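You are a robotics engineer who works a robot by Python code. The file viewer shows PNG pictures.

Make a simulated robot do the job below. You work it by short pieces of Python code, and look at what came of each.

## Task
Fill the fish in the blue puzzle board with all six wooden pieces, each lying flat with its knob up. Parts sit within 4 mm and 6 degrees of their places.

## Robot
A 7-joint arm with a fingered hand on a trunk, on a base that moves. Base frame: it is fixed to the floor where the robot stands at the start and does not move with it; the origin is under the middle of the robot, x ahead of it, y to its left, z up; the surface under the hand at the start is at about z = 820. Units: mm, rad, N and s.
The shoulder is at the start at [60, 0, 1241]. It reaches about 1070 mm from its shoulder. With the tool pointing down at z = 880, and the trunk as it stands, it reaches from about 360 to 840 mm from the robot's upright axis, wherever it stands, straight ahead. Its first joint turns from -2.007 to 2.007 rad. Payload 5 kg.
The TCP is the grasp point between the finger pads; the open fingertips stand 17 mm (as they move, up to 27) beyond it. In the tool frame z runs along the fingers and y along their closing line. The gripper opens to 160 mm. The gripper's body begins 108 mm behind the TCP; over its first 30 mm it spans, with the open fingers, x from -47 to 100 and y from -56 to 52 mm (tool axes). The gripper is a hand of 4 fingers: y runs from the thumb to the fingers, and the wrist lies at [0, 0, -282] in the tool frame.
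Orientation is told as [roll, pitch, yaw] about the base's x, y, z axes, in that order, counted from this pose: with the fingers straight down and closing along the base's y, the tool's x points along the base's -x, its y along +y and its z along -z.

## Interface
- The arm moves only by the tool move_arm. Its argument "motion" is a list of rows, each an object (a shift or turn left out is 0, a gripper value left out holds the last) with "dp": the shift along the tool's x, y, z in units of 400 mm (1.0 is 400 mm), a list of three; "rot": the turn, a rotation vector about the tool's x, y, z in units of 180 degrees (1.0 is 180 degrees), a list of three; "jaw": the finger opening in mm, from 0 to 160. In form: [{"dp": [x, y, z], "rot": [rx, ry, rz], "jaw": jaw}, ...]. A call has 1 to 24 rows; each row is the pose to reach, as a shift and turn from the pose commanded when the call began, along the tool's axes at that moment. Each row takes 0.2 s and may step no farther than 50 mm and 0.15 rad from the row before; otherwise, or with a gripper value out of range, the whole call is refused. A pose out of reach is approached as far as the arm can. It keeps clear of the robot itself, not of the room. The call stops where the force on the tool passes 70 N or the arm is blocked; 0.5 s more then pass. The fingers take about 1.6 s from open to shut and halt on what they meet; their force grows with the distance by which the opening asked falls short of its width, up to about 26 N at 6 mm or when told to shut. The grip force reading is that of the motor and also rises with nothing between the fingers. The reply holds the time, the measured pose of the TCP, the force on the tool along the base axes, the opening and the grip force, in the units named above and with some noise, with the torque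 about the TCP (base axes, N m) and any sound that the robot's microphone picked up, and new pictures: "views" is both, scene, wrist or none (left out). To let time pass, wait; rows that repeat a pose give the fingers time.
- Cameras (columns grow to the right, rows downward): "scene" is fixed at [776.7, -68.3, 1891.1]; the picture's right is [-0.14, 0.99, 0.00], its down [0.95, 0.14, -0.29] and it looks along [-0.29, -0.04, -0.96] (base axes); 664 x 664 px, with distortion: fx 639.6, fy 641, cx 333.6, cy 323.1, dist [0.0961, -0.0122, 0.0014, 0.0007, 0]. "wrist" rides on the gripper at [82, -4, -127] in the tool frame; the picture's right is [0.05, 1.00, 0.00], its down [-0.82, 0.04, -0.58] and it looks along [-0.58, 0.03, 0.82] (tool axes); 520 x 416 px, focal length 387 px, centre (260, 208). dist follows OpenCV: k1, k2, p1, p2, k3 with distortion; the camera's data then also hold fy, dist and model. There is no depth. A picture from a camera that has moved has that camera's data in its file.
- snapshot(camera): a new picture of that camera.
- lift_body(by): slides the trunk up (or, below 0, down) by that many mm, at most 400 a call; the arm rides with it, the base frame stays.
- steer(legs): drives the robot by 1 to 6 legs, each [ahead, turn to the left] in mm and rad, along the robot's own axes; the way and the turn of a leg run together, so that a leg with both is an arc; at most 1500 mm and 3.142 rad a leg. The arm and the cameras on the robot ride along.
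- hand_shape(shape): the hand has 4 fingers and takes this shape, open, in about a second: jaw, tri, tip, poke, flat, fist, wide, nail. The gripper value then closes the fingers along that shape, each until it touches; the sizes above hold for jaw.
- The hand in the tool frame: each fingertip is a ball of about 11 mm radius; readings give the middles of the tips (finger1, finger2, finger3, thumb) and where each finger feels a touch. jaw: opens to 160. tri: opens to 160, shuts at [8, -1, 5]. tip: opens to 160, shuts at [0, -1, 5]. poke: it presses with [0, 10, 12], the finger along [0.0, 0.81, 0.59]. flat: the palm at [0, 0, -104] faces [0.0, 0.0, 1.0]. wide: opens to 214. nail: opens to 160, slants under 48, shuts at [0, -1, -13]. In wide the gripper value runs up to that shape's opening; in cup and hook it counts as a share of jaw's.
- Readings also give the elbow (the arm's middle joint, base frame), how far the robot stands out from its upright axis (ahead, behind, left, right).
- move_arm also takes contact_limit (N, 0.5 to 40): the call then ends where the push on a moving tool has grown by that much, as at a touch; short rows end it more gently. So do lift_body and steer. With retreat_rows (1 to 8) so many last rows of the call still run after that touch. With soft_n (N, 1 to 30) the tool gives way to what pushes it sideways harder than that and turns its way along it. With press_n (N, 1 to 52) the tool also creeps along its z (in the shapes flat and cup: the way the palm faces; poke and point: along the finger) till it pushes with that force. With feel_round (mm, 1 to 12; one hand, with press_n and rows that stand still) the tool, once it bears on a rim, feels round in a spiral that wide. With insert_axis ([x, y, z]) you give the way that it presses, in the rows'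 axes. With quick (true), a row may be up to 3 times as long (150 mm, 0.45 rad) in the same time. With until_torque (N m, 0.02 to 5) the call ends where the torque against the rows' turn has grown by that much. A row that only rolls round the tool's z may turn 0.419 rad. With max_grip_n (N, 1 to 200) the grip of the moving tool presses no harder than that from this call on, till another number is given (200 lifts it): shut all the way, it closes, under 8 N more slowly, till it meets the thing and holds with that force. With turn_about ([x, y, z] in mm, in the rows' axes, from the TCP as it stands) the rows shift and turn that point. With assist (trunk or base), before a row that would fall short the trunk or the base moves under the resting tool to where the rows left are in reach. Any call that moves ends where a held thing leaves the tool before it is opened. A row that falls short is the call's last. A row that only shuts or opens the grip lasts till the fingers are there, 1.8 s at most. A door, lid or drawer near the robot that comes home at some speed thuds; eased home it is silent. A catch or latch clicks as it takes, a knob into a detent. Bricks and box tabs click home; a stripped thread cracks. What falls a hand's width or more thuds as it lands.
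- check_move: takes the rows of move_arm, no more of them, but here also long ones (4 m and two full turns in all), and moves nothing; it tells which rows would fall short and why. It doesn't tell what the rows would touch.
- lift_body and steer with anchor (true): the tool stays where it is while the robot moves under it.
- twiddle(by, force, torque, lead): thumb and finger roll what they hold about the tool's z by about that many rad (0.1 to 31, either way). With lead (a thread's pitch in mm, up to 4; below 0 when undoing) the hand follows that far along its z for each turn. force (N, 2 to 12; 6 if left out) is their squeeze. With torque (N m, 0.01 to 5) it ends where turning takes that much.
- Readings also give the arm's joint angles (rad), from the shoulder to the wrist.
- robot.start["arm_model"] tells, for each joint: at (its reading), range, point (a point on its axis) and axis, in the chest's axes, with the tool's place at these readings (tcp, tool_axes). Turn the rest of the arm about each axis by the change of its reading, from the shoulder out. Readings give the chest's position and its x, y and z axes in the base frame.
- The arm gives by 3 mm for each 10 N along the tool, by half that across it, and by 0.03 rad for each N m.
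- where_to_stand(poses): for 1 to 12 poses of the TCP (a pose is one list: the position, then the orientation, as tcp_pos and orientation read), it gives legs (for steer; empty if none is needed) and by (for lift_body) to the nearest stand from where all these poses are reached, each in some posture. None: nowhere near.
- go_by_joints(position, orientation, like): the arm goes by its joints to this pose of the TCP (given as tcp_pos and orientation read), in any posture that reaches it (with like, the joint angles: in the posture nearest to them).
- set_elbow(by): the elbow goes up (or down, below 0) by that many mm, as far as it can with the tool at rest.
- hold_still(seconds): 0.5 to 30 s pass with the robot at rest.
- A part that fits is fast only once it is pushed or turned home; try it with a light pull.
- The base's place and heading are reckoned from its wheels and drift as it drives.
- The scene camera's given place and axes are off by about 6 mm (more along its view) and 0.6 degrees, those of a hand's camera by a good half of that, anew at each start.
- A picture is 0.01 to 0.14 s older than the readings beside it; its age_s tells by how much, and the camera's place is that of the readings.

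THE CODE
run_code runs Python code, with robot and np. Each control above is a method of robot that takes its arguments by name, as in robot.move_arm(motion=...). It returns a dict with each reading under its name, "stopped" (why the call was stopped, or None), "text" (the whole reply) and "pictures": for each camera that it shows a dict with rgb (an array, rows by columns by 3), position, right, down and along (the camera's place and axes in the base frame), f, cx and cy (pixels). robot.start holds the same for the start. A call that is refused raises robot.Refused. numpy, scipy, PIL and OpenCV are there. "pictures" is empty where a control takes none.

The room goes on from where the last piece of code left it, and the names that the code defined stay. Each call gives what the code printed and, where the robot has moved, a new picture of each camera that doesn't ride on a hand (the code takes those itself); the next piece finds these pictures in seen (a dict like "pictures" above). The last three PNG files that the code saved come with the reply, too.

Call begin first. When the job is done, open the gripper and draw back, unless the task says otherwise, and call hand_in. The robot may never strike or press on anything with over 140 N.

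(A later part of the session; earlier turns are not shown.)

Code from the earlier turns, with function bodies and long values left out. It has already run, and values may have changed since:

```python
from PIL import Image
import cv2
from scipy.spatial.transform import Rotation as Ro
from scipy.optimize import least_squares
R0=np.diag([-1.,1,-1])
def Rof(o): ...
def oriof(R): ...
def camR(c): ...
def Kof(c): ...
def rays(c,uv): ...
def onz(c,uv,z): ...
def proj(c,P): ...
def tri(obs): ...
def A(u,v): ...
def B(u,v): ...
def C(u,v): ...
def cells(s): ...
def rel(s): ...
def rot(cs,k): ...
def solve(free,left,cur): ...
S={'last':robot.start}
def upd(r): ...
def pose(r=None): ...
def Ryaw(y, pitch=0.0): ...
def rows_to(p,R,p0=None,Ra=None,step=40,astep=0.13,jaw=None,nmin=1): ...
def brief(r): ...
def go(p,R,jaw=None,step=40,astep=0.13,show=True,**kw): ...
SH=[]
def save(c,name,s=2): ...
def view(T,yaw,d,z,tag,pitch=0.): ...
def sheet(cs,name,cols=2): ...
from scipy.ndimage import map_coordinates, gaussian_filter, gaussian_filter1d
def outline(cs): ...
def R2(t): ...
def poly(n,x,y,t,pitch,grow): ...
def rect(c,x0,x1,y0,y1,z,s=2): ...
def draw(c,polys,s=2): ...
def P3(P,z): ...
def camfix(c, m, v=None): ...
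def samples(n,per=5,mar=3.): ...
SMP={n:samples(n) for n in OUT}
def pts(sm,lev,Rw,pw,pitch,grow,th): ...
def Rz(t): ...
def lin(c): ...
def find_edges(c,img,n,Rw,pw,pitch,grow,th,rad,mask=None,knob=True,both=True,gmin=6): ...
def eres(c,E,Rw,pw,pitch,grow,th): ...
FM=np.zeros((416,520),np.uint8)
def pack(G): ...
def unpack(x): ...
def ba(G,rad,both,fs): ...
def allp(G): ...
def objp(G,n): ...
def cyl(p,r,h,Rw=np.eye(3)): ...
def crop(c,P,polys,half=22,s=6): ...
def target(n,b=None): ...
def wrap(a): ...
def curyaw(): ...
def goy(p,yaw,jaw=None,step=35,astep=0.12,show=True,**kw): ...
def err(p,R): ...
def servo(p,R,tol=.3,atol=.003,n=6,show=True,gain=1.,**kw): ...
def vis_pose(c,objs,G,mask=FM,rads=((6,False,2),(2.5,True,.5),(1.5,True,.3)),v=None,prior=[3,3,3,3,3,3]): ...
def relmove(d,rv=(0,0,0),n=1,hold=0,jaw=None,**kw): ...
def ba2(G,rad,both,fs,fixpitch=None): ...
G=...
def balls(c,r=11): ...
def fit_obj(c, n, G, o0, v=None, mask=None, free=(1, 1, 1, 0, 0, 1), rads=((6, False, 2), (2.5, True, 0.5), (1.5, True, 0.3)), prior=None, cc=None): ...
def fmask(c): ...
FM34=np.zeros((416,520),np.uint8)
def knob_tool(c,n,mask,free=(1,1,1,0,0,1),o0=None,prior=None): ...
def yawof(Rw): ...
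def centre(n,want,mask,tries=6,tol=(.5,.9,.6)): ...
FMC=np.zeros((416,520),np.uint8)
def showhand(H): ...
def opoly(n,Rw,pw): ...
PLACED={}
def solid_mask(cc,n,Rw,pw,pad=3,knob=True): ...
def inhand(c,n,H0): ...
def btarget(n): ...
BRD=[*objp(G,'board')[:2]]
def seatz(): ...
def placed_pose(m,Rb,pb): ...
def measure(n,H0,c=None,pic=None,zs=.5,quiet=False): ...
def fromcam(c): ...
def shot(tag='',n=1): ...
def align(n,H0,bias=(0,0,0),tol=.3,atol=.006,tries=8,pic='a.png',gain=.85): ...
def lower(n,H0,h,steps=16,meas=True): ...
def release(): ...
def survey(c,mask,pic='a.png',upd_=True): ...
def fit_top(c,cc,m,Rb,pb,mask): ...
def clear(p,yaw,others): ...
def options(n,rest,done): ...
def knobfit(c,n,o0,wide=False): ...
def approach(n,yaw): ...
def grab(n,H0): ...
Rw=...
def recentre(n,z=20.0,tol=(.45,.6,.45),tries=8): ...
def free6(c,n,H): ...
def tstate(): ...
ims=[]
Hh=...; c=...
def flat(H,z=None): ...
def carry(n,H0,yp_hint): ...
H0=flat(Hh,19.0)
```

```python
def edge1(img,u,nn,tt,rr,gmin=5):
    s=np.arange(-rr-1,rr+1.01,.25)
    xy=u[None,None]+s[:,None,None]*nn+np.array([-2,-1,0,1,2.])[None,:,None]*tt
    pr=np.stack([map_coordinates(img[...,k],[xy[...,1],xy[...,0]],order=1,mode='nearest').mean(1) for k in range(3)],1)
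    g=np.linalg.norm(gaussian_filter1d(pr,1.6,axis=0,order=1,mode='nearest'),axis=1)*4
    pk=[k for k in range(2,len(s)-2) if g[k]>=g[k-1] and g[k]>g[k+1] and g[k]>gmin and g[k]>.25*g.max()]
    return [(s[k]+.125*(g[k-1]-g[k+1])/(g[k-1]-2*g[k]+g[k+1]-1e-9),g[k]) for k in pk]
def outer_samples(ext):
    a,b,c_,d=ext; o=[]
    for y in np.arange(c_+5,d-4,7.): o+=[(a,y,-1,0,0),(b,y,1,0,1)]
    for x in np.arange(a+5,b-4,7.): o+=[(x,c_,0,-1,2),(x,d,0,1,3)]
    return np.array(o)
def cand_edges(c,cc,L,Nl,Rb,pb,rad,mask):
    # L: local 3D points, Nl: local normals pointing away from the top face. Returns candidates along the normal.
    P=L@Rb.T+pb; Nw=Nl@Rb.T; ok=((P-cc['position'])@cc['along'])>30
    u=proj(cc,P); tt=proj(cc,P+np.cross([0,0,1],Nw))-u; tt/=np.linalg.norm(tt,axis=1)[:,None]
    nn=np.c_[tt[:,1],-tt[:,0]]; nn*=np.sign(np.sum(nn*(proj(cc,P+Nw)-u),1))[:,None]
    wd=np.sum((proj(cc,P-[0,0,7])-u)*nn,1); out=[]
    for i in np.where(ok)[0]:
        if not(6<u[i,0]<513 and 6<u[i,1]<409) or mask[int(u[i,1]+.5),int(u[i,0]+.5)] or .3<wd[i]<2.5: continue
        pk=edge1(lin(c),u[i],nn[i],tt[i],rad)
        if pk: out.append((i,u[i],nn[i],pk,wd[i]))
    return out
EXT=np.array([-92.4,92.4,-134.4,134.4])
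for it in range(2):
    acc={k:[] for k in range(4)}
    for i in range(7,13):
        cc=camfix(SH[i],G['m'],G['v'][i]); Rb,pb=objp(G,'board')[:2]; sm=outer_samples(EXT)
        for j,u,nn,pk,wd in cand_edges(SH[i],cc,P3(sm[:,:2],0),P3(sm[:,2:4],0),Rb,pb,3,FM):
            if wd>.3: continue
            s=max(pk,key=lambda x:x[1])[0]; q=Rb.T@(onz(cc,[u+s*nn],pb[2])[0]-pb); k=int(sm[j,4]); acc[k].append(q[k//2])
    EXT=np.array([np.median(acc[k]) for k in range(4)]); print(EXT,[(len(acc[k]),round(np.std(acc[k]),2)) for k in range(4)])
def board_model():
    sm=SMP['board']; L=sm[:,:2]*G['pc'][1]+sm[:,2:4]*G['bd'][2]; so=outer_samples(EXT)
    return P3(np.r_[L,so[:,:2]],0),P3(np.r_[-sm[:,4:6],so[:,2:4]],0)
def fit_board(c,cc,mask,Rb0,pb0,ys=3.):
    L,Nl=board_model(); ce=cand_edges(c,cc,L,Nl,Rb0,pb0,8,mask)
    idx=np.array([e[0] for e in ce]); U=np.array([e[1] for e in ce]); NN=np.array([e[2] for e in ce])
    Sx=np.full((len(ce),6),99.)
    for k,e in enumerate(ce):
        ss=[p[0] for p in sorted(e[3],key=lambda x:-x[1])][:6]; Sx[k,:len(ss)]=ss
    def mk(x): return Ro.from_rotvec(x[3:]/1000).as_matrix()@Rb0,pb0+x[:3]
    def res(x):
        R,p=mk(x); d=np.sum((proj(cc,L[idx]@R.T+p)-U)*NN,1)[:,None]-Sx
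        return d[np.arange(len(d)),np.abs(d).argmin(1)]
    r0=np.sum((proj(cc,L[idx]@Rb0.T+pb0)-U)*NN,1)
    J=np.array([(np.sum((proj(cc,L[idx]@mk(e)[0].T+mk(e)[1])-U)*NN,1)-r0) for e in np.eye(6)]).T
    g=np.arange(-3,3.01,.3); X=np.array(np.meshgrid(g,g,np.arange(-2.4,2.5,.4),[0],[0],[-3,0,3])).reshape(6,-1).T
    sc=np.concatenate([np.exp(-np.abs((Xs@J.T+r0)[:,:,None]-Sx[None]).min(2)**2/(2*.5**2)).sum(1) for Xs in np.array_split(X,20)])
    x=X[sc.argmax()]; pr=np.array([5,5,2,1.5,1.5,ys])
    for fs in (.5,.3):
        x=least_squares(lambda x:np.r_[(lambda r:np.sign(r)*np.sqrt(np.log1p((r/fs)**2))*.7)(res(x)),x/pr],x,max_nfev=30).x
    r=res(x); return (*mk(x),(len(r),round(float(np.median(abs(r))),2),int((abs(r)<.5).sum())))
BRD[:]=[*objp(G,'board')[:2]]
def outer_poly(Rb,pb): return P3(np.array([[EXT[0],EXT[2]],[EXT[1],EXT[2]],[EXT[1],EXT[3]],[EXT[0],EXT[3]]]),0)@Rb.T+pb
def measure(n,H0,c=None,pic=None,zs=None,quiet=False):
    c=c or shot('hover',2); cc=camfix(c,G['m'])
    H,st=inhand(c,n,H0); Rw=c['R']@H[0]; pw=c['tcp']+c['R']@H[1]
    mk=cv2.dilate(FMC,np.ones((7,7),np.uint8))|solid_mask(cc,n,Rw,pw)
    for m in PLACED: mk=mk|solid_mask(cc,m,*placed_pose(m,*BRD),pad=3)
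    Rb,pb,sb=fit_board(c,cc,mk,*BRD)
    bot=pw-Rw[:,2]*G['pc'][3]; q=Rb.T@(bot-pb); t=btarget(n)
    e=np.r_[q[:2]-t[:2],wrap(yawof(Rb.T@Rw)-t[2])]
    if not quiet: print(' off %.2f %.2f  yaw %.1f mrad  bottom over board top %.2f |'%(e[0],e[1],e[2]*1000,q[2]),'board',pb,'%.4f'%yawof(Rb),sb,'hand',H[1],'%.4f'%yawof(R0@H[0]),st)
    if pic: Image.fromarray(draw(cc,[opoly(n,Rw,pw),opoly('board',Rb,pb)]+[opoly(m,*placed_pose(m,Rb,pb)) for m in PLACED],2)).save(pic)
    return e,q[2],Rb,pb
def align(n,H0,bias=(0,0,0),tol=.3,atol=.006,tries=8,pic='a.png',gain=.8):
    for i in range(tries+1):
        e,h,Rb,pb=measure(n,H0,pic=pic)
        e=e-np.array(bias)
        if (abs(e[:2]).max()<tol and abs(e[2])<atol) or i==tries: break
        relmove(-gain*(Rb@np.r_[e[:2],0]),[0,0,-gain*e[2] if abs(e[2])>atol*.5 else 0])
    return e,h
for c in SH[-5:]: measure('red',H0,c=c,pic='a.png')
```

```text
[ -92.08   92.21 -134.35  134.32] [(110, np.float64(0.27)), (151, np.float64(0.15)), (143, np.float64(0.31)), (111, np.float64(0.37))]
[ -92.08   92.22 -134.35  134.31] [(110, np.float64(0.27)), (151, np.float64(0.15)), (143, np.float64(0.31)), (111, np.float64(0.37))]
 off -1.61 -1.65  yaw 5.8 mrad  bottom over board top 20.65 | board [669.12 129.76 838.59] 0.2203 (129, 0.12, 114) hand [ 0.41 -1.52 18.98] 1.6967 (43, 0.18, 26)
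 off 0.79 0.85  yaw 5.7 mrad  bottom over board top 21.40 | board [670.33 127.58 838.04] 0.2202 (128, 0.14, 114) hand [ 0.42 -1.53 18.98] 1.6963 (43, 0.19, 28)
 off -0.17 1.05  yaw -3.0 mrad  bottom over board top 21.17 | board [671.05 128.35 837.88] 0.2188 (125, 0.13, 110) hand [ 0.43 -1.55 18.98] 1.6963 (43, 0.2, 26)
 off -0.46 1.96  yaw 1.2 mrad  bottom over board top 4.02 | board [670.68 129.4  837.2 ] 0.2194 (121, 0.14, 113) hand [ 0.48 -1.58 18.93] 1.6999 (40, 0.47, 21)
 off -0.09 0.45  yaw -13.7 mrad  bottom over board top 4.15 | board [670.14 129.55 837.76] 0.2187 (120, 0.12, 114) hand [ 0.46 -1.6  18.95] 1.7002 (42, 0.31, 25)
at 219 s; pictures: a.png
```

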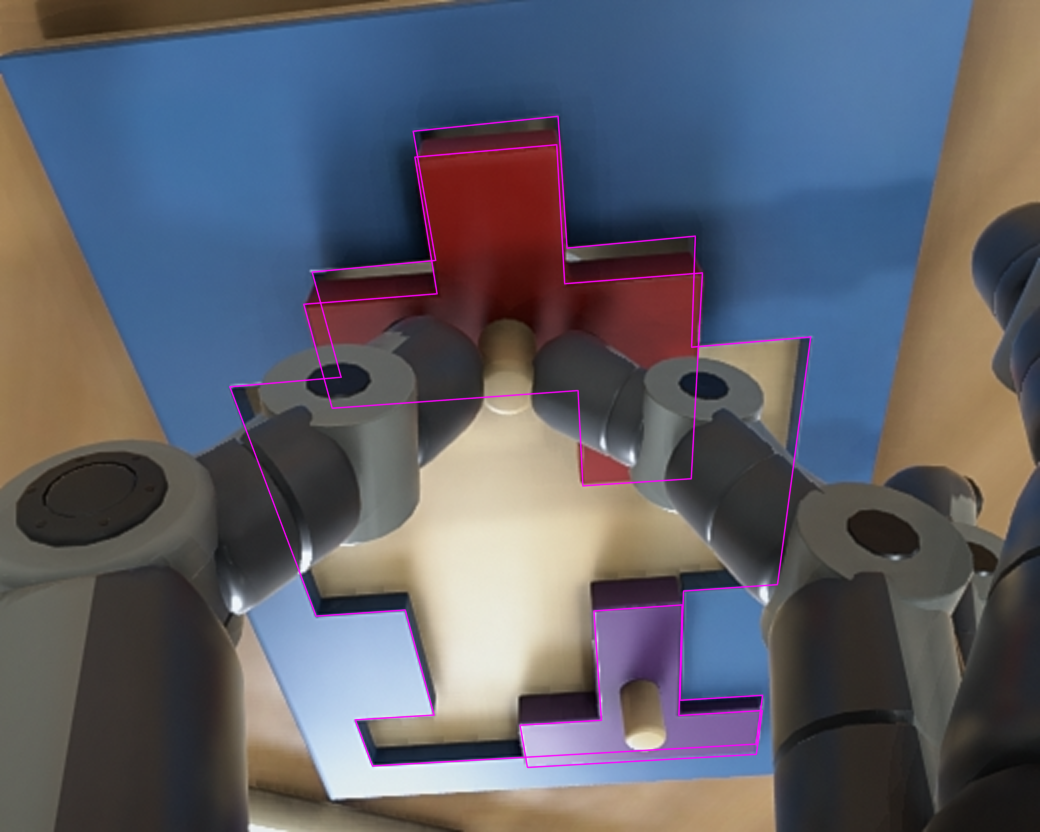

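```python
e,h=align('red',H0,bias=(0,.1,0))
r=upd(robot.lift_body(by=-(h-1.5))); e,h=align('red',H0,bias=(0,.1,0),tol=.45)
h,f=lower('red',H0,h)
e,h,Rb,pb=measure('red',H0,pic='a.png'); tstate()
```

```text
off -0.15 0.44  yaw -13.6 mrad  bottom over board top 4.12 | board [670.22 129.58 837.79] 0.2188 (121, 0.13, 113) hand [ 0.46 -1.61 18.95] 1.7002 (42, 0.3, 25)
 off -0.12 1.01  yaw -3.5 mrad  bottom over board top 3.90 | board [670.37 129.33 837.8 ] 0.2199 (123, 0.14, 110) hand [ 0.46 -1.61 18.96] 1.7006 (40, 0.28, 25)
 off 0.10 -0.41  yaw -4.8 mrad  bottom over board top 3.56 | board [670.32 129.62 838.5 ] 0.2201 (123, 0.12, 114) hand [ 0.47 -1.58 18.95] 1.7002 (41, 0.3, 25)
 off 0.36 -0.24  yaw 2.9 mrad  bottom over board top 4.31 | board [670.92 129.7  837.65] 0.2191 (125, 0.15, 116) hand [ 0.49 -1.4  18.92] 1.6992 (42, 0.28, 26)
 off 0.34 -0.21  yaw 3.0 mrad  bottom over board top 4.29 | board [670.94 129.78 837.66] 0.2191 (125, 0.15, 115) hand [ 0.5  -1.41 18.92] 1.6992 (42, 0.29, 26)
 off 0.42 0.92  yaw 4.9 mrad  bottom over board top 4.01 | board [669.88 128.91 838.52] 0.2197 (125, 0.13, 118) hand [ 0.49 -1.56 18.93] 1.7012 (44, 0.42, 24)
 off -0.56 0.25  yaw -4.8 mrad  bottom over board top 4.41 | board [669.85 129.   837.32] 0.2185 (123, 0.12, 119) hand [ 0.47 -1.59 18.95] 1.7000 (41, 0.25, 25)
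 off -0.39 0.38  yaw 4.2 mrad  bottom over board top 4.12 | board [669.98 129.16 837.44] 0.2205 (123, 0.14, 115) hand [ 0.46 -1.61 18.95] 1.7003 (40, 0.29, 24)
 off -0.35 -0.54  yaw -5.1 mrad  bottom over board top 3.86 | board [670.66 128.67 836.91] 0.2188 (122, 0.12, 116) hand [ 0.46 -1.57 18.94] 1.6997 (40, 0.33, 24)
 off -0.19 -0.39  yaw -4.6 mrad  bottom over board top 1.61 | board [669.99 129.15 838.33] 0.2203 (123, 0.14, 118) hand [ 0.47 -1.59 18.94] 1.7002 (42, 0.33, 24)
 off -1.09 -0.20  yaw 4.0 mrad  bottom over board top 1.34 | board [669.97 127.72 839.03] 0.2190 (123, 0.13, 114) hand [ 0.47 -1.58 18.94] 1.7002 (43, 0.36, 24)
 off -0.72 1.66  yaw 10.6 mrad  bottom over board top 1.11 | board [669.69 128.07 837.84] 0.2191 (120, 0.15, 110) hand [ 0.66 -1.41 18.95] 1.7061 (39, 0.45, 21)
 off 0.17 -0.69  yaw -10.0 mrad  bottom over board top 1.45 | board [671.31 128.92 837.9 ] 0.2208 (123, 0.15, 117) hand [ 0.48 -1.56 18.94] 1.7000 (41, 0.32, 24)
 off 0.28 -0.58  yaw -1.3 mrad  bottom over board top 1.23 | board [670.48 128.61 838.2 ] 0.2193 (122, 0.14, 114) hand [ 0.48 -1.58 18.94] 1.7000 (41, 0.28, 25)
 off -0.38 0.86  yaw 6.0 mrad  bottom over board top 0.99 | board [669.66 128.44 838.76] 0.2191 (113, 0.14, 107) hand [ 0.68 -1.42 18.96] 1.7073 (32, 0.28, 20)
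 off 0.51 0.23  yaw -0.1 mrad  bottom over board top 0.76 | board [670.68 128.9  837.84] 0.2197 (120, 0.16, 109) hand [ 0.48 -1.55 18.94] 1.7005 (43, 0.37, 25)
 off 0.02 1.61  yaw 17.2 mrad  bottom over board top 0.46 | board [670.56 128.62 836.75] 0.2201 (116, 0.16, 108) hand [ 1.62 -1.37 18.95] 1.7181 (32, 0.6, 15)
 off -0.31 -0.94  yaw -19.0 mrad  bottom over board top 1.17 | board [669.77 128.84 838.03] 0.2186 (124, 0.12, 119) hand [ 0.47 -1.6  18.95] 1.6999 (39, 0.33, 23)
h -0.8 F [-0.2  -0.1   0.04] gap 12.3 grip 10.7 
h -2.8 F [ 0.19 -0.36  0.15] gap 12.3 grip 10.7 
h -4.8 F [ 0.56 -0.15  0.  ] gap 12.3 grip 10.7 
h -5.8 F [ 0.1  -0.1   0.43] gap 12.3 grip 10.8 
h -6.8 F [ 0.09 -0.49  1.65] gap 12.3 grip 11.3 
 off 0.10 -0.53  yaw -24.1 mrad  bottom over board top -6.77 | board [670.25 127.71 837.63] 0.2163 (107, 0.16, 94) hand [ 0.51 -1.36 18.97] 1.6941 (39, 0.48, 21)
gap 12.3 grip 11.0 [0.6, 12.7, 5.1] [-0.1, -18.3, 1.6] [None, [0.1, 4.7, 4.4], None, [0.4, -7.4, 2.9]] [-0.05, -0.54, 1.38] None
at 245 s; pictures: scene, a.png
```

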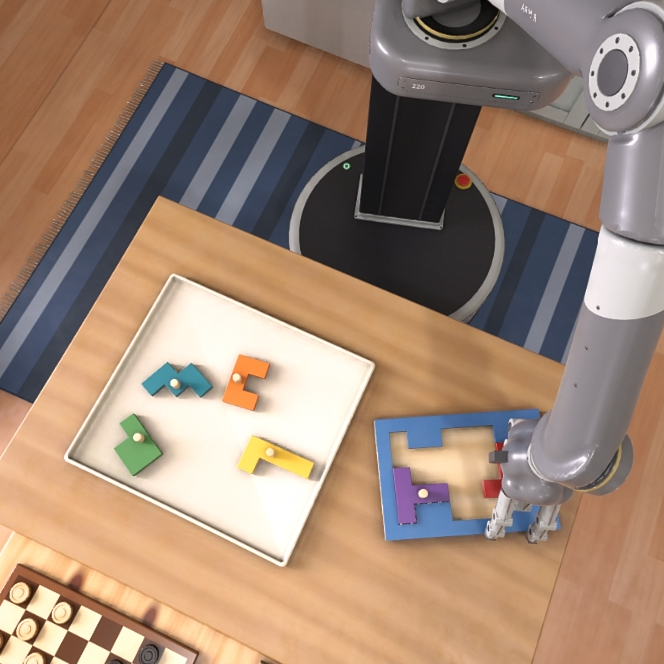

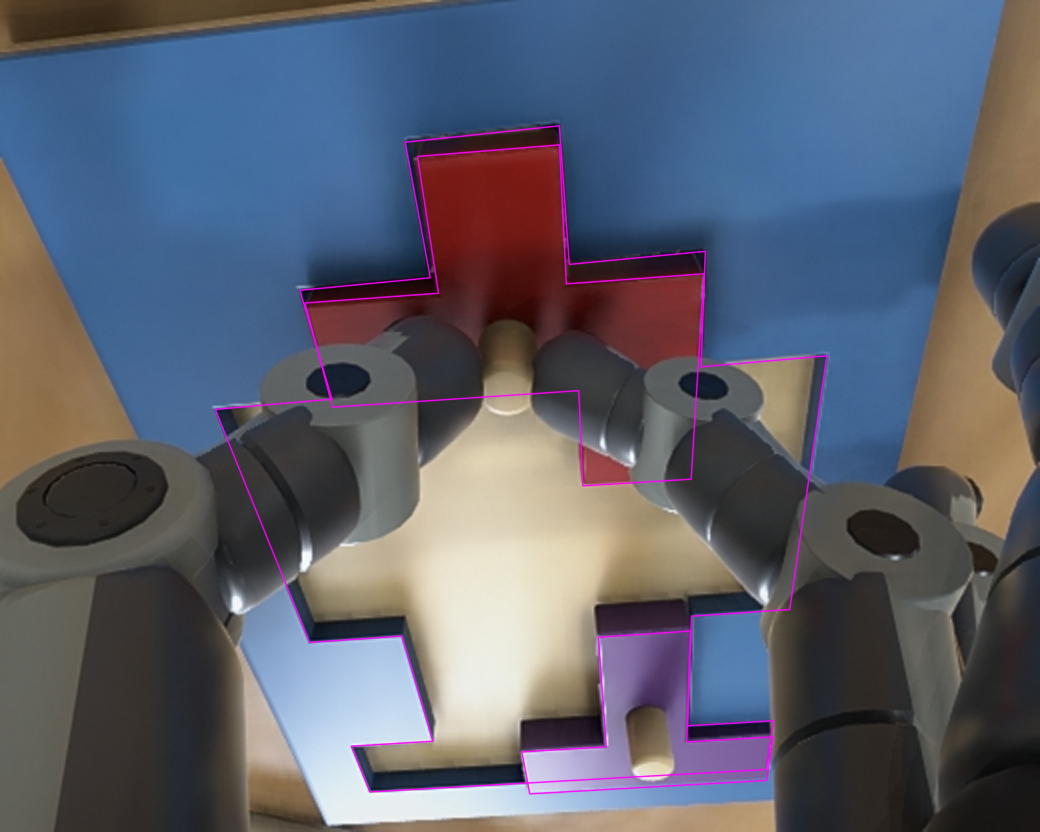

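```python
def measure(n,H,c=None,pic=None,quiet=False,refit=False):
    c=c or shot('hover',2); cc=camfix(c,G['m']); st=''
    if refit: H,st=inhand(c,n,H); S['H']=H
    Rw=c['R']@H[0]; pw=c['tcp']+c['R']@H[1]
    mk=cv2.dilate(FMC,np.ones((7,7),np.uint8))|solid_mask(cc,n,Rw,pw)
    for m in PLACED: mk=mk|solid_mask(cc,m,*placed_pose(m,*BRD),pad=3)
    Rb,pb,sb=fit_board(c,cc,mk,*BRD)
    bot=pw-Rw[:,2]*G['pc'][3]; q=Rb.T@(bot-pb); t=btarget(n)
    e=np.r_[q[:2]-t[:2],wrap(yawof(Rb.T@Rw)-t[2])]
    if not quiet: print(' off %.2f %.2f  yaw %.1f mrad  bottom over board top %.2f |'%(e[0],e[1],e[2]*1000,q[2]),'board',pb,'%.4f'%yawof(Rb),sb,*(('hand',H[1],'%.4f'%yawof(R0@H[0]),st) if refit else ()))
    if pic: Image.fromarray(draw(cc,[opoly(n,Rw,pw),opoly('board',Rb,pb)]+[opoly(m,*placed_pose(m,Rb,pb)) for m in PLACED],2)).save(pic)
    return e,q[2],Rb,pb
def align(n,H,bias=(0,0,0),tol=.45,atol=.006,tries=8,pic='a.png'):
    for i in range(tries+1):
        e,h,Rb,pb=measure(n,H,pic=pic)
        e=e-np.array(bias)
        if (abs(e[:2]).max()<tol and abs(e[2])<atol) or i==tries: break
        d=-np.sign(e[:2])*np.maximum(abs(e[:2])*.45,abs(e[:2])-.6); a=-np.sign(e[2])*max(abs(e[2])*.5,abs(e[2])-.004)
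        relmove(Rb@np.r_[d,0],[0,0,a if abs(e[2])>atol*.6 else 0])
    return e,h
H=(R0@Rz(1.6975),np.array([.45,-1.52,18.96]))
upd(robot.lift_body(by=2))
e,h=align('red',H,bias=(0,0,0)); tstate()
h,f=lower('red',H,h)
e,h,Rb,pb=measure('red',H,pic='a.png'); tstate()
```

```text
off -0.03 -0.95  yaw -21.3 mrad  bottom over board top -5.05 | board [670.37 128.04 837.3 ] 0.2182 (108, 0.15, 103)
 off 0.17 -0.71  yaw -6.3 mrad  bottom over board top -4.40 | board [668.73 127.54 837.23] 0.2185 (113, 0.15, 104)
 off -0.09 -0.03  yaw -5.6 mrad  bottom over board top -5.28 | board [669.08 128.12 837.91] 0.2195 (112, 0.14, 106)
gap 12.3 grip 11.2 [0.6, 12.7, 5.1] [-0.1, -18.3, 1.6] [None, [-0.6, 5.0, 5.1], None, [0.0, -8.4, 5.2]] [0.05, 0.34, -0.28] None
h -6.3 F [-0.12  0.25  0.12] gap 12.3 grip 11.4 
h -7.3 F [-0.23 -0.45  1.79] gap 12.3 grip 11.0 
 off 0.20 -0.27  yaw -5.9 mrad  bottom over board top -6.77 | board [670.81 128.49 838.45] 0.2180 (114, 0.16, 102)
gap 12.3 grip 10.7 [0.6, 12.7, 5.1] [-0.1, -18.3, 1.6] [None, [0.2, 5.0, 5.3], None, [-1.1, -8.9, 4.3]] [-0.02, -0.23, 1.83] None
at 252 s; pictures: scene, a.png
```

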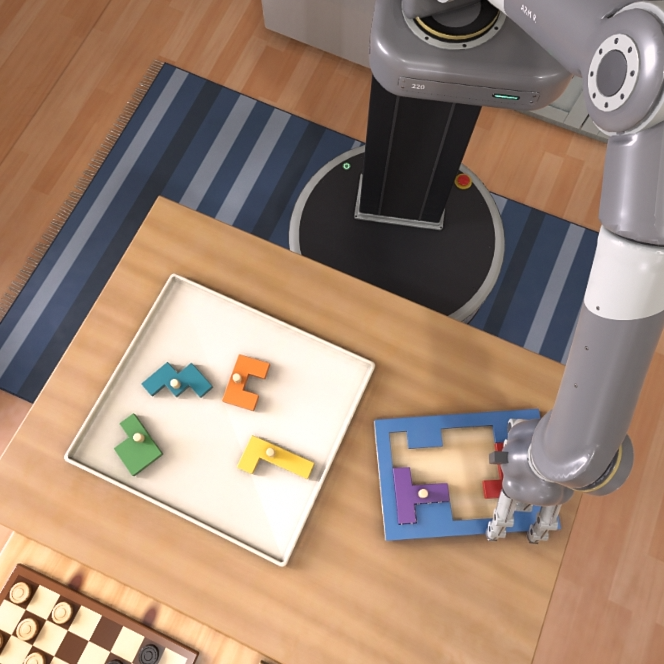

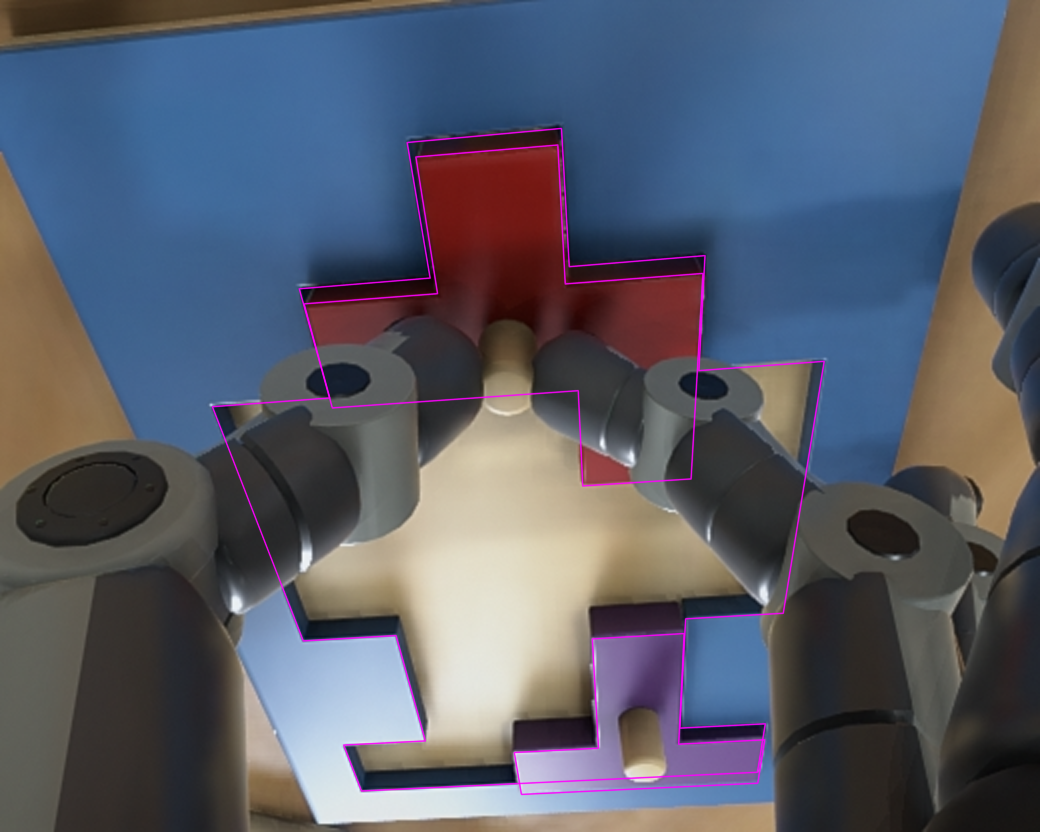

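```python
def release():
    r=upd(robot.move_arm(motion=[{'jaw':17}])); tstate()
    r=upd(robot.lift_body(by=2.5)); tstate()
    r=upd(robot.move_arm(motion=[{'jaw':24}])); r=upd(robot.hold_still(seconds=1.)); tstate()
    up=1247.7-r['chest position'][2]
    r=upd(robot.lift_body(by=float(max(up,22)))); brief(r)
    r=relmove([0,0,50],n=3,jaw=34); brief(r)
def survey(c,mask,pic='a.png',upd_=True):
    cc=camfix(c,G['m']); mk=mask.copy()
    for m in PLACED: mk=mk|solid_mask(cc,m,*placed_pose(m,*BRD),pad=2)
    Rb,pb,sb=fit_board(c,cc,mk,*BRD)
    print('board',pb,'%.4f'%yawof(Rb),sb); pl=[opoly('board',Rb,pb)]
    for m in PLACED:
        res=fit_top(c,cc,m,Rb,pb,mask)
        if res is None: continue
        q,st=res; e=q-btarget(m); print('  ',m,'off %.2f %.2f yaw %.1f mrad'%(e[0],e[1],wrap(e[2])*1000),st)
        if upd_ and st[2]>30: PLACED[m]=q
        pl.append(opoly(m,Rb@Rz(q[2]),pb+Rb@np.r_[q[:2],seatz()]))
    if pic: Image.fromarray(draw(cc,pl,2)).save(pic)
release()
PLACED['red']=btarget('red')+e
c=shot('after',2); survey(c,FM34,'b.png')
print(S['last']['chest position'])
```

```text
gap 16.2 grip 0.0 [-0.5, 14.9, 5.9] [-0.2, -20.2, 3.4] [None, None, None, [2.2, -16.8, 13.1]] [0.07, -0.16, 1.46] None
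gap 16.8 grip 0.0 [-0.5, 14.9, 5.9] [-0.2, -20.2, 3.4] None None None
gap 24.9 grip 0.1 [0.3, 22.2, 6.0] [0.4, -24.4, 4.5] None [0.05, 0.01, 0.31] None
t 256.5 p [656.2, 195.1, 885.1] o [-0.003, -0.003, -1.484] F [0.3, 0.6, -0.3] gap 24.9 gf 0.0 stop None
t 257.6 p [657.2, 196.3, 935.2] o [-0.003, -0.003, -1.484] F [0.6, 0.1, 0.1] gap 35.1 gf 0.1 stop None
board [671.07 129.87 838.45] 0.2208 (111, 0.11, 106)
   purple off -0.16 -0.58 yaw 2.3 mrad (56, 0.31, 39)
   red off 0.25 -1.01 yaw -18.2 mrad (48, 0.52, 22)
[-0.3, 1.3, 1261.3]
at 258 s; pictures: scene, b.png
```

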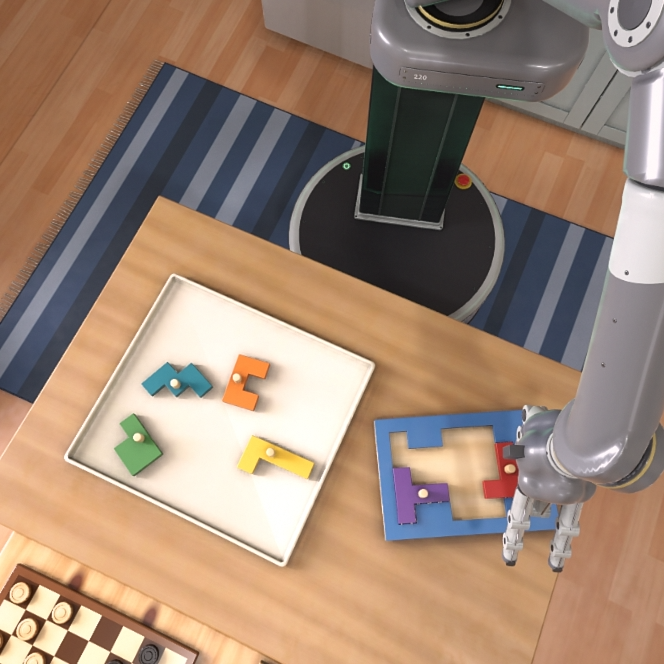

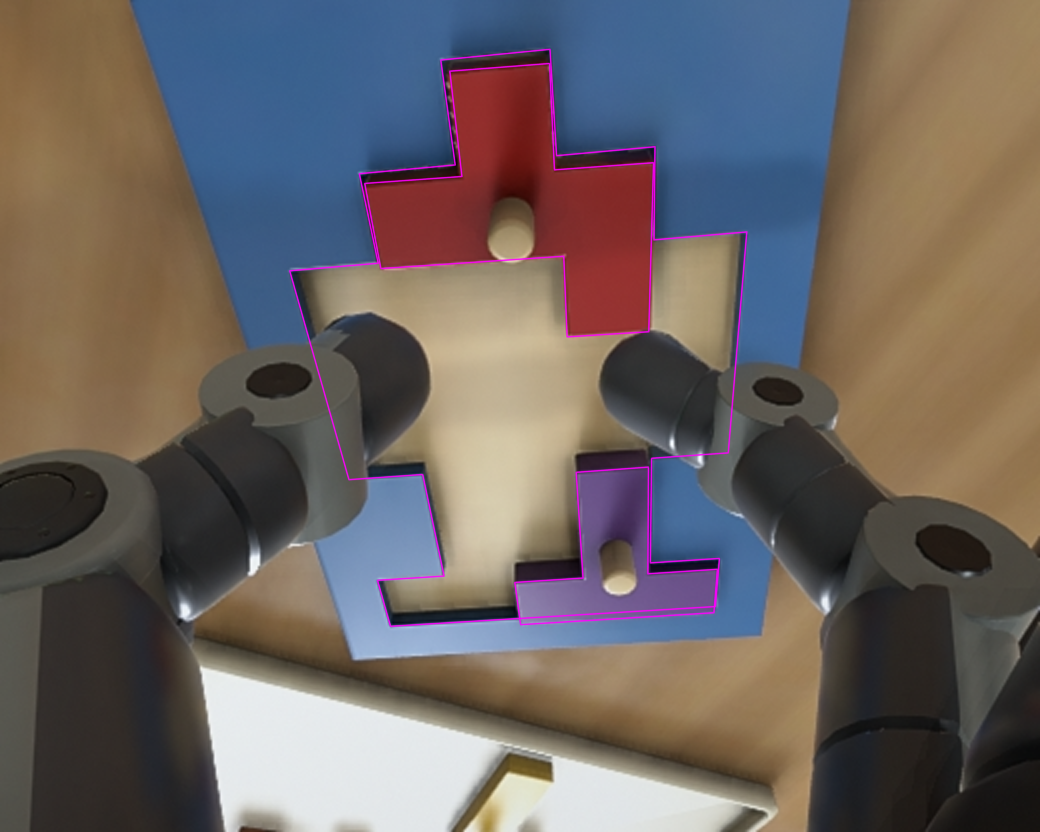

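```python
def trunk_home():
    d=1247.7-S['last']['chest position'][2]
    if abs(d)>3 and pose()[0][2]+d>905: upd(robot.lift_body(by=float(d)))
def approach(n,yaw,z=20.1):
    o=G['obj'][n]; p=pose()[0]
    if p[2]<925: goy([p[0],p[1],935],curyaw())
    trunk_home()
    goy([o[0],o[1],935],yaw,jaw=34)
    goy([o[0],o[1],878],yaw,step=20)
    o0=objp(G,n)[:2]
    for i in range(4):
        c=shot('grasp',2); k,Rw,pw,st=knobfit(c,n,o0,True); print('  knob in tool',k,'pw',pw,'%.4f'%yawof(Rw),st)
        e=c['R']@(k-[0,-.9,0]); e[2]=0
        if abs(e).max()<.7: break
        relmove(e*.8)
    upd(robot.lift_body(by=-float(k[2]-23)))
    for i in range(7):
        c=shot('grasp',2); k,Rw,pw,st=knobfit(c,n,o0,True); print('  knob in tool',k,st)
        e=k-[0,-.9,0]; e[2]=0
        if (abs(e[:2])<[.45,.7]).all(): break
        relmove(c['R']@e*.55)
    upd(robot.lift_body(by=-float(k[2]-z)))
    c=shot('grasp',2); k,Rw,pw,st=knobfit(c,n,o0,True); print('  knob in tool',k,st); tstate()
    cc=camfix(c,G['m']); Image.fromarray(draw(cc,[opoly(n,Rw,pw)]+cyl(pw,6,20),2)).save('a.png')
    return (c['R'].T@Rw,k)
def grab(n,H0):
    upd(robot.move_arm(motion=[{'jaw':22}]))
    upd(robot.move_arm(motion=[{'jaw':0}],max_grip_n=7.5)); upd(robot.hold_still(seconds=1.5)); tstate()
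    upd(robot.move_arm(motion=[{'jaw':0}],max_grip_n=11)); c=shot('x',2); tstate(); Hh=free6(c,n,H0)
    for d in (2,4,14):
        r=upd(robot.lift_body(by=d)); c=shot('x',2); tstate()
        if r['stopped'] or S['last']['finger_gap']<6: print('LOST'); save(c,'b.png'); return None
        Hh=free6(c,n,H0)
    upd(robot.hold_still(seconds=2)); c=shot('x',3); tstate(); Hh=free6(c,n,H0)
    Image.fromarray(draw(camfix(c,G['m']),[opoly(n,c['R']@Hh[0],c['tcp']+c['R']@Hh[1])],2)).save('b.png')
    return Hh
H0=approach('teal',-4.6)
```

```text
t 265.0 p [598.2, -355.7, 933.0] o [-0.004, 0.005, 1.683] F [-0.2, 0.0, -0.6] gap 35.2 gf 0.1 stop None
t 266.0 p [602.3, -354.2, 879.3] o [0.003, 0.002, 1.685] F [0.2, 0.3, 0.1] gap 35.2 gf 0.0 stop None
  knob in tool [-1.42  2.98 41.44] pw [ 599.46 -353.37  836.23] -2.2426 (48, 0.11, 38)
  knob in tool [ 0.97 -1.31 41.45] pw [ 600.61 -351.83  836.46] -2.2443 (47, 0.14, 38)
  knob in tool [ 0.26 -1.04 41.91] pw [ 600.08 -352.62  836.19] -2.2465 (50, 0.12, 44)
  knob in tool [-0.99 -1.47 23.48] (59, 0.23, 38)
  knob in tool [-0.99 -1.47 23.5 ] (59, 0.2, 39)
  knob in tool [-0.02 -1.41 24.45] (56, 0.2, 42)
  knob in tool [-0.17 -1.28 19.72] (57, 0.22, 39)
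gap 35.2 grip 0.0 [0.0, 28.2, 6.8] [0.2, -29.7, 2.9] None [-0.21, -0.05, -0.42] None
at 273 s; pictures: scene, a.png
```

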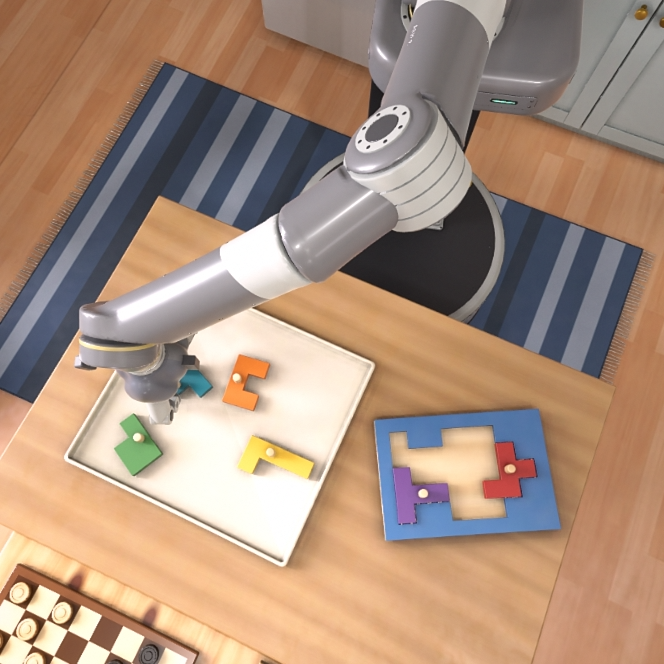

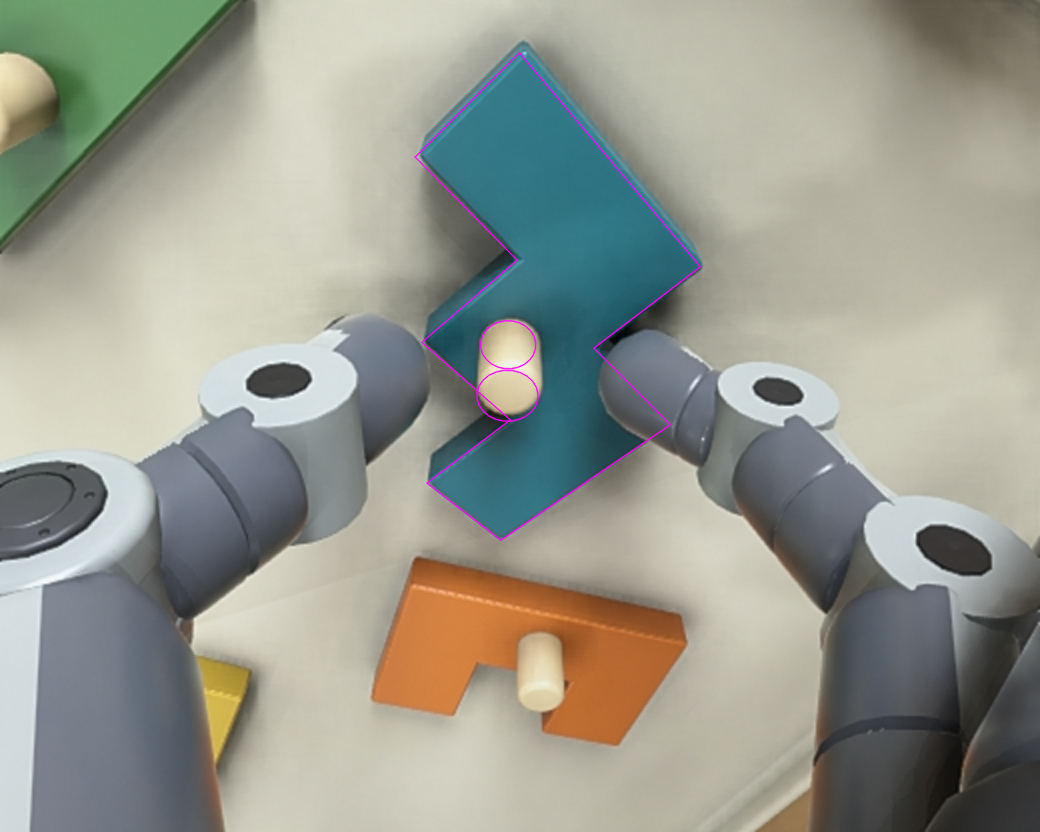

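```python
Hh=grab('teal',H0)
```

```text
gap 8.4 grip 7.4 [-0.3, 15.3, 5.7] [-0.1, -16.7, 4.4] [None, [-0.4, 7.2, 8.2], None, [0.2, -11.0, 9.7]] [-0.05, -0.02, 0.01] None
gap 8.1 grip 11.1 [-0.4, 14.5, 6.1] [-0.1, -16.7, 4.4] [None, [0.1, 7.2, 7.4], None, [-0.7, -12.3, 11.0]] [-0.18, 0.25, -0.09] None
  in hand [-0.42 -0.19 20.17] yaw 2.3595 tilt [-17.62 -13.31]
     (51, 0.23, 38)
gap 8.1 grip 11.3 [-0.4, 14.5, 6.1] [-0.1, -16.7, 4.4] [None, [0.1, 7.1, 6.4], None, [0.9, -11.2, 9.7]] [0.32, 0.24, 0.51] None
  in hand [-0.5  -0.15 20.46] yaw 2.3601 tilt [-22.56 -11.22]
     (49, 0.24, 38)
gap 8.1 grip 11.0 [-0.4, 14.5, 6.1] [-0.1, -16.7, 4.4] [None, [0.0, 6.7, 6.9], None, [0.0, -10.9, 9.1]] [-0.01, 0.2, -0.11] None
  in hand [-0.5  -0.14 20.47] yaw 2.3603 tilt [-22.98 -10.2 ]
     (50, 0.25, 39)
gap 8.1 grip 11.1 [-0.4, 14.5, 6.1] [-0.1, -16.7, 4.4] [None, [-0.2, 7.2, 7.6], None, [0.8, -10.8, 10.1]] [-0.36, 0.11, -0.44] None
  in hand [-0.4  -0.11 20.34] yaw 2.3588 tilt [-25.7   -5.28]
     (42, 0.2, 35)
gap 8.1 grip 10.6 [-0.4, 14.5, 6.1] [-0.1, -16.7, 4.4] [None, [-0.3, 7.5, 7.0], None, [-0.3, -12.4, 10.4]] [-0.16, -0.08, -0.26] None
  in hand [-0.41 -0.04 20.33] yaw 2.3589 tilt [-24.71  -4.44]
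     (42, 0.21, 37)
at 284 s; pictures: scene, b.png
```

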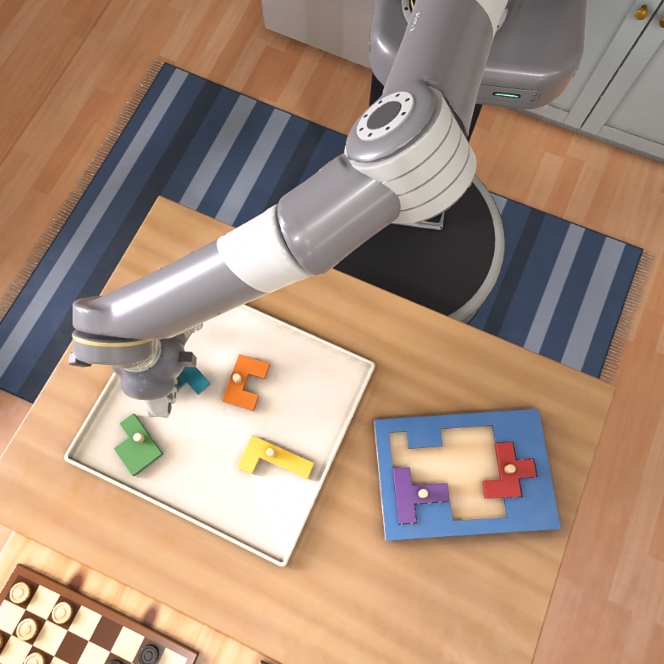

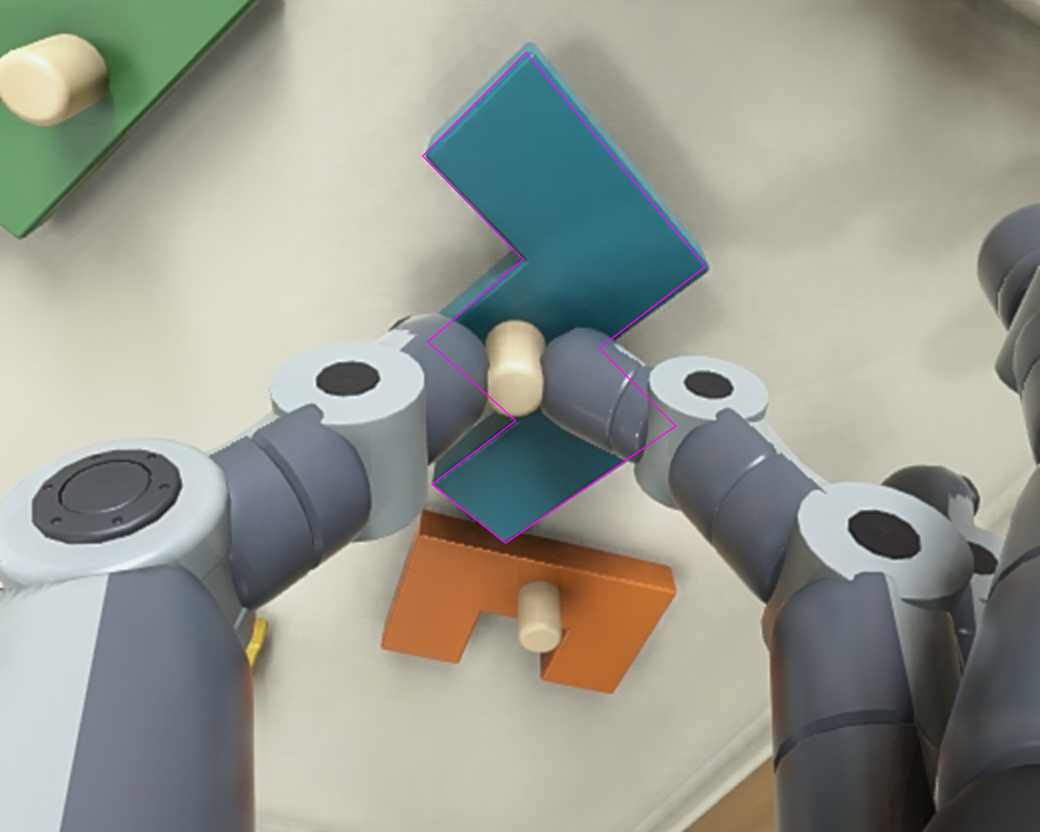

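```python
def gaps(n,e):
    # smallest clearances of piece n at offset e to the board and to placed pieces (board frame)
    q=btarget(n)+e; P=poly(n,*q,G['pc'][1],G['pc'][2]); out={}
    def dens(P): return np.concatenate([np.linspace(P[i-1],P[i],12) for i in range(len(P))])
    def sd(A,Bp): return np.array([cv2.pointPolygonTest(Bp.astype(np.float32),(float(a[0]),float(a[1])),True) for a in dens(A)])
    Bd=poly('board',0,0,0,G['pc'][1],G['bd'][2]); out['board']=min(sd(P,Bd).min(),-sd(Bd,P).max())
    for m in PLACED:
        if m==n: continue
        Q=poly(m,*PLACED[m],G['pc'][1],G['pc'][2]); d=min(-sd(P,Q).max(),-sd(Q,P).max())
        if d<6: out[m]=d
    return {k:round(float(v),2) for k,v in out.items()}
H,st=inhand(SH[-1],'teal',flat(Hh,20.1)); showhand(H); H=flat(H)
if carry('teal',H,-2.13):
    measure('teal',H,refit=True); showhand(S['H'])
    e,h=align('teal',H,bias=(-.1,-.2,0),tol=.6)
    r=upd(robot.lift_body(by=-(h-6.5))); brief(r)
    e,h=align('teal',H,bias=(-.1,-.2,0)); print(gaps('teal',e+[-.1,-.2,0]))
```

```text
in hand [-1.23  0.29 20.2 ] yaw 2.3485 tilt [-2.49  0.92]
place yaw -2.1288224108812175
t 285.4 p [597.3, -352.3, 913.1] o [0.005, 0.002, 1.685] F [0.0, 0.3, -0.1] gap 8.1 gf 10.9 stop None
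t 292.0 p [659.0, 54.7, 913.5] o [0.003, -0.007, -2.13] F [-0.5, 0.0, 0.1] gap 8.1 gf 10.7 stop None
t 293.4 p [657.5, 58.6, 887.5] o [-0.001, 0.004, -2.124] F [-0.3, 0.2, -0.2] gap 7.9 gf 11.1 stop None
gap 7.9 grip 11.1 [0.2, 15.2, 6.3] [-0.1, -16.7, 4.4] [None, [-0.2, 6.8, 8.4], None, [0.6, -12.9, 10.5]] None None
 off -0.50 2.39  yaw -3.3 mrad  bottom over board top 16.63 | board [670.17 130.57 839.31] 0.2192 (45, 0.09, 45) hand [-0.27  0.49 20.13] 2.3369 (38, 0.31, 26)
  in hand [-0.27  0.49 20.13] yaw 2.3369 tilt [-1.93 -0.53]
 off -1.28 1.86  yaw 8.5 mrad  bottom over board top 16.62 | board [670.19 130.57 839.33] 0.2191 (41, 0.08, 41)
 off -1.18 1.19  yaw 0.1 mrad  bottom over board top 16.55 | board [671.01 130.27 838.12] 0.2185 (43, 0.04, 42)
 off -0.26 -0.95  yaw -0.3 mrad  bottom over board top 16.26 | board [669.66 130.14 838.57] 0.2174 (43, 0.07, 43)
 off -0.05 0.16  yaw -0.4 mrad  bottom over board top 16.01 | board [670.43 130.37 837.74] 0.2185 (43, 0.07, 43)
t 298.1 p [657.9, 55.5, 875.5] o [-0.002, 0.002, -2.131] F [-0.5, 1.2, 0.0] gap 7.9 gf 10.9 stop None
 off 0.08 1.10  yaw -2.1 mrad  bottom over board top 6.58 | board [669.65 129.67 838.5 ] 0.2199 (40, 0.05, 39)
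 off 0.20 -0.92  yaw -0.6 mrad  bottom over board top 6.19 | board [670.76 130.12 839.1 ] 0.2187 (41, 0.06, 41)
 off 0.18 -0.93  yaw -0.6 mrad  bottom over board top 6.19 | board [670.78 130.13 839.09] 0.2186 (41, 0.06, 41)
 off 0.20 -0.85  yaw -0.7 mrad  bottom over board top 6.22 | board [670.79 130.05 839.06] 0.2188 (41, 0.08, 40)
 off 0.19 -0.91  yaw -0.5 mrad  bottom over board top 6.19 | board [670.79 130.1  839.1 ] 0.2186 (41, 0.08, 41)
 off 0.19 -0.91  yaw -0.7 mrad  bottom over board top 6.18 | board [670.78 130.12 839.1 ] 0.2186 (41, 0.06, 41)
 off -0.61 0.42  yaw -0.3 mrad  bottom over board top 6.04 | board [670.83 131.08 838.38] 0.2176 (42, 0.08, 41)
 off -0.60 0.43  yaw -0.3 mrad  bottom over board top 6.04 | board [670.81 130.98 838.39] 0.2176 (42, 0.07, 41)
 off -0.62 0.38  yaw -0.3 mrad  bottom over board top 5.99 | board [670.82 131.03 838.43] 0.2177 (42, 0.06, 41)
{'board': 0.8, 'purple': 1.99}
at 305 s; pictures: scene, a.png
```

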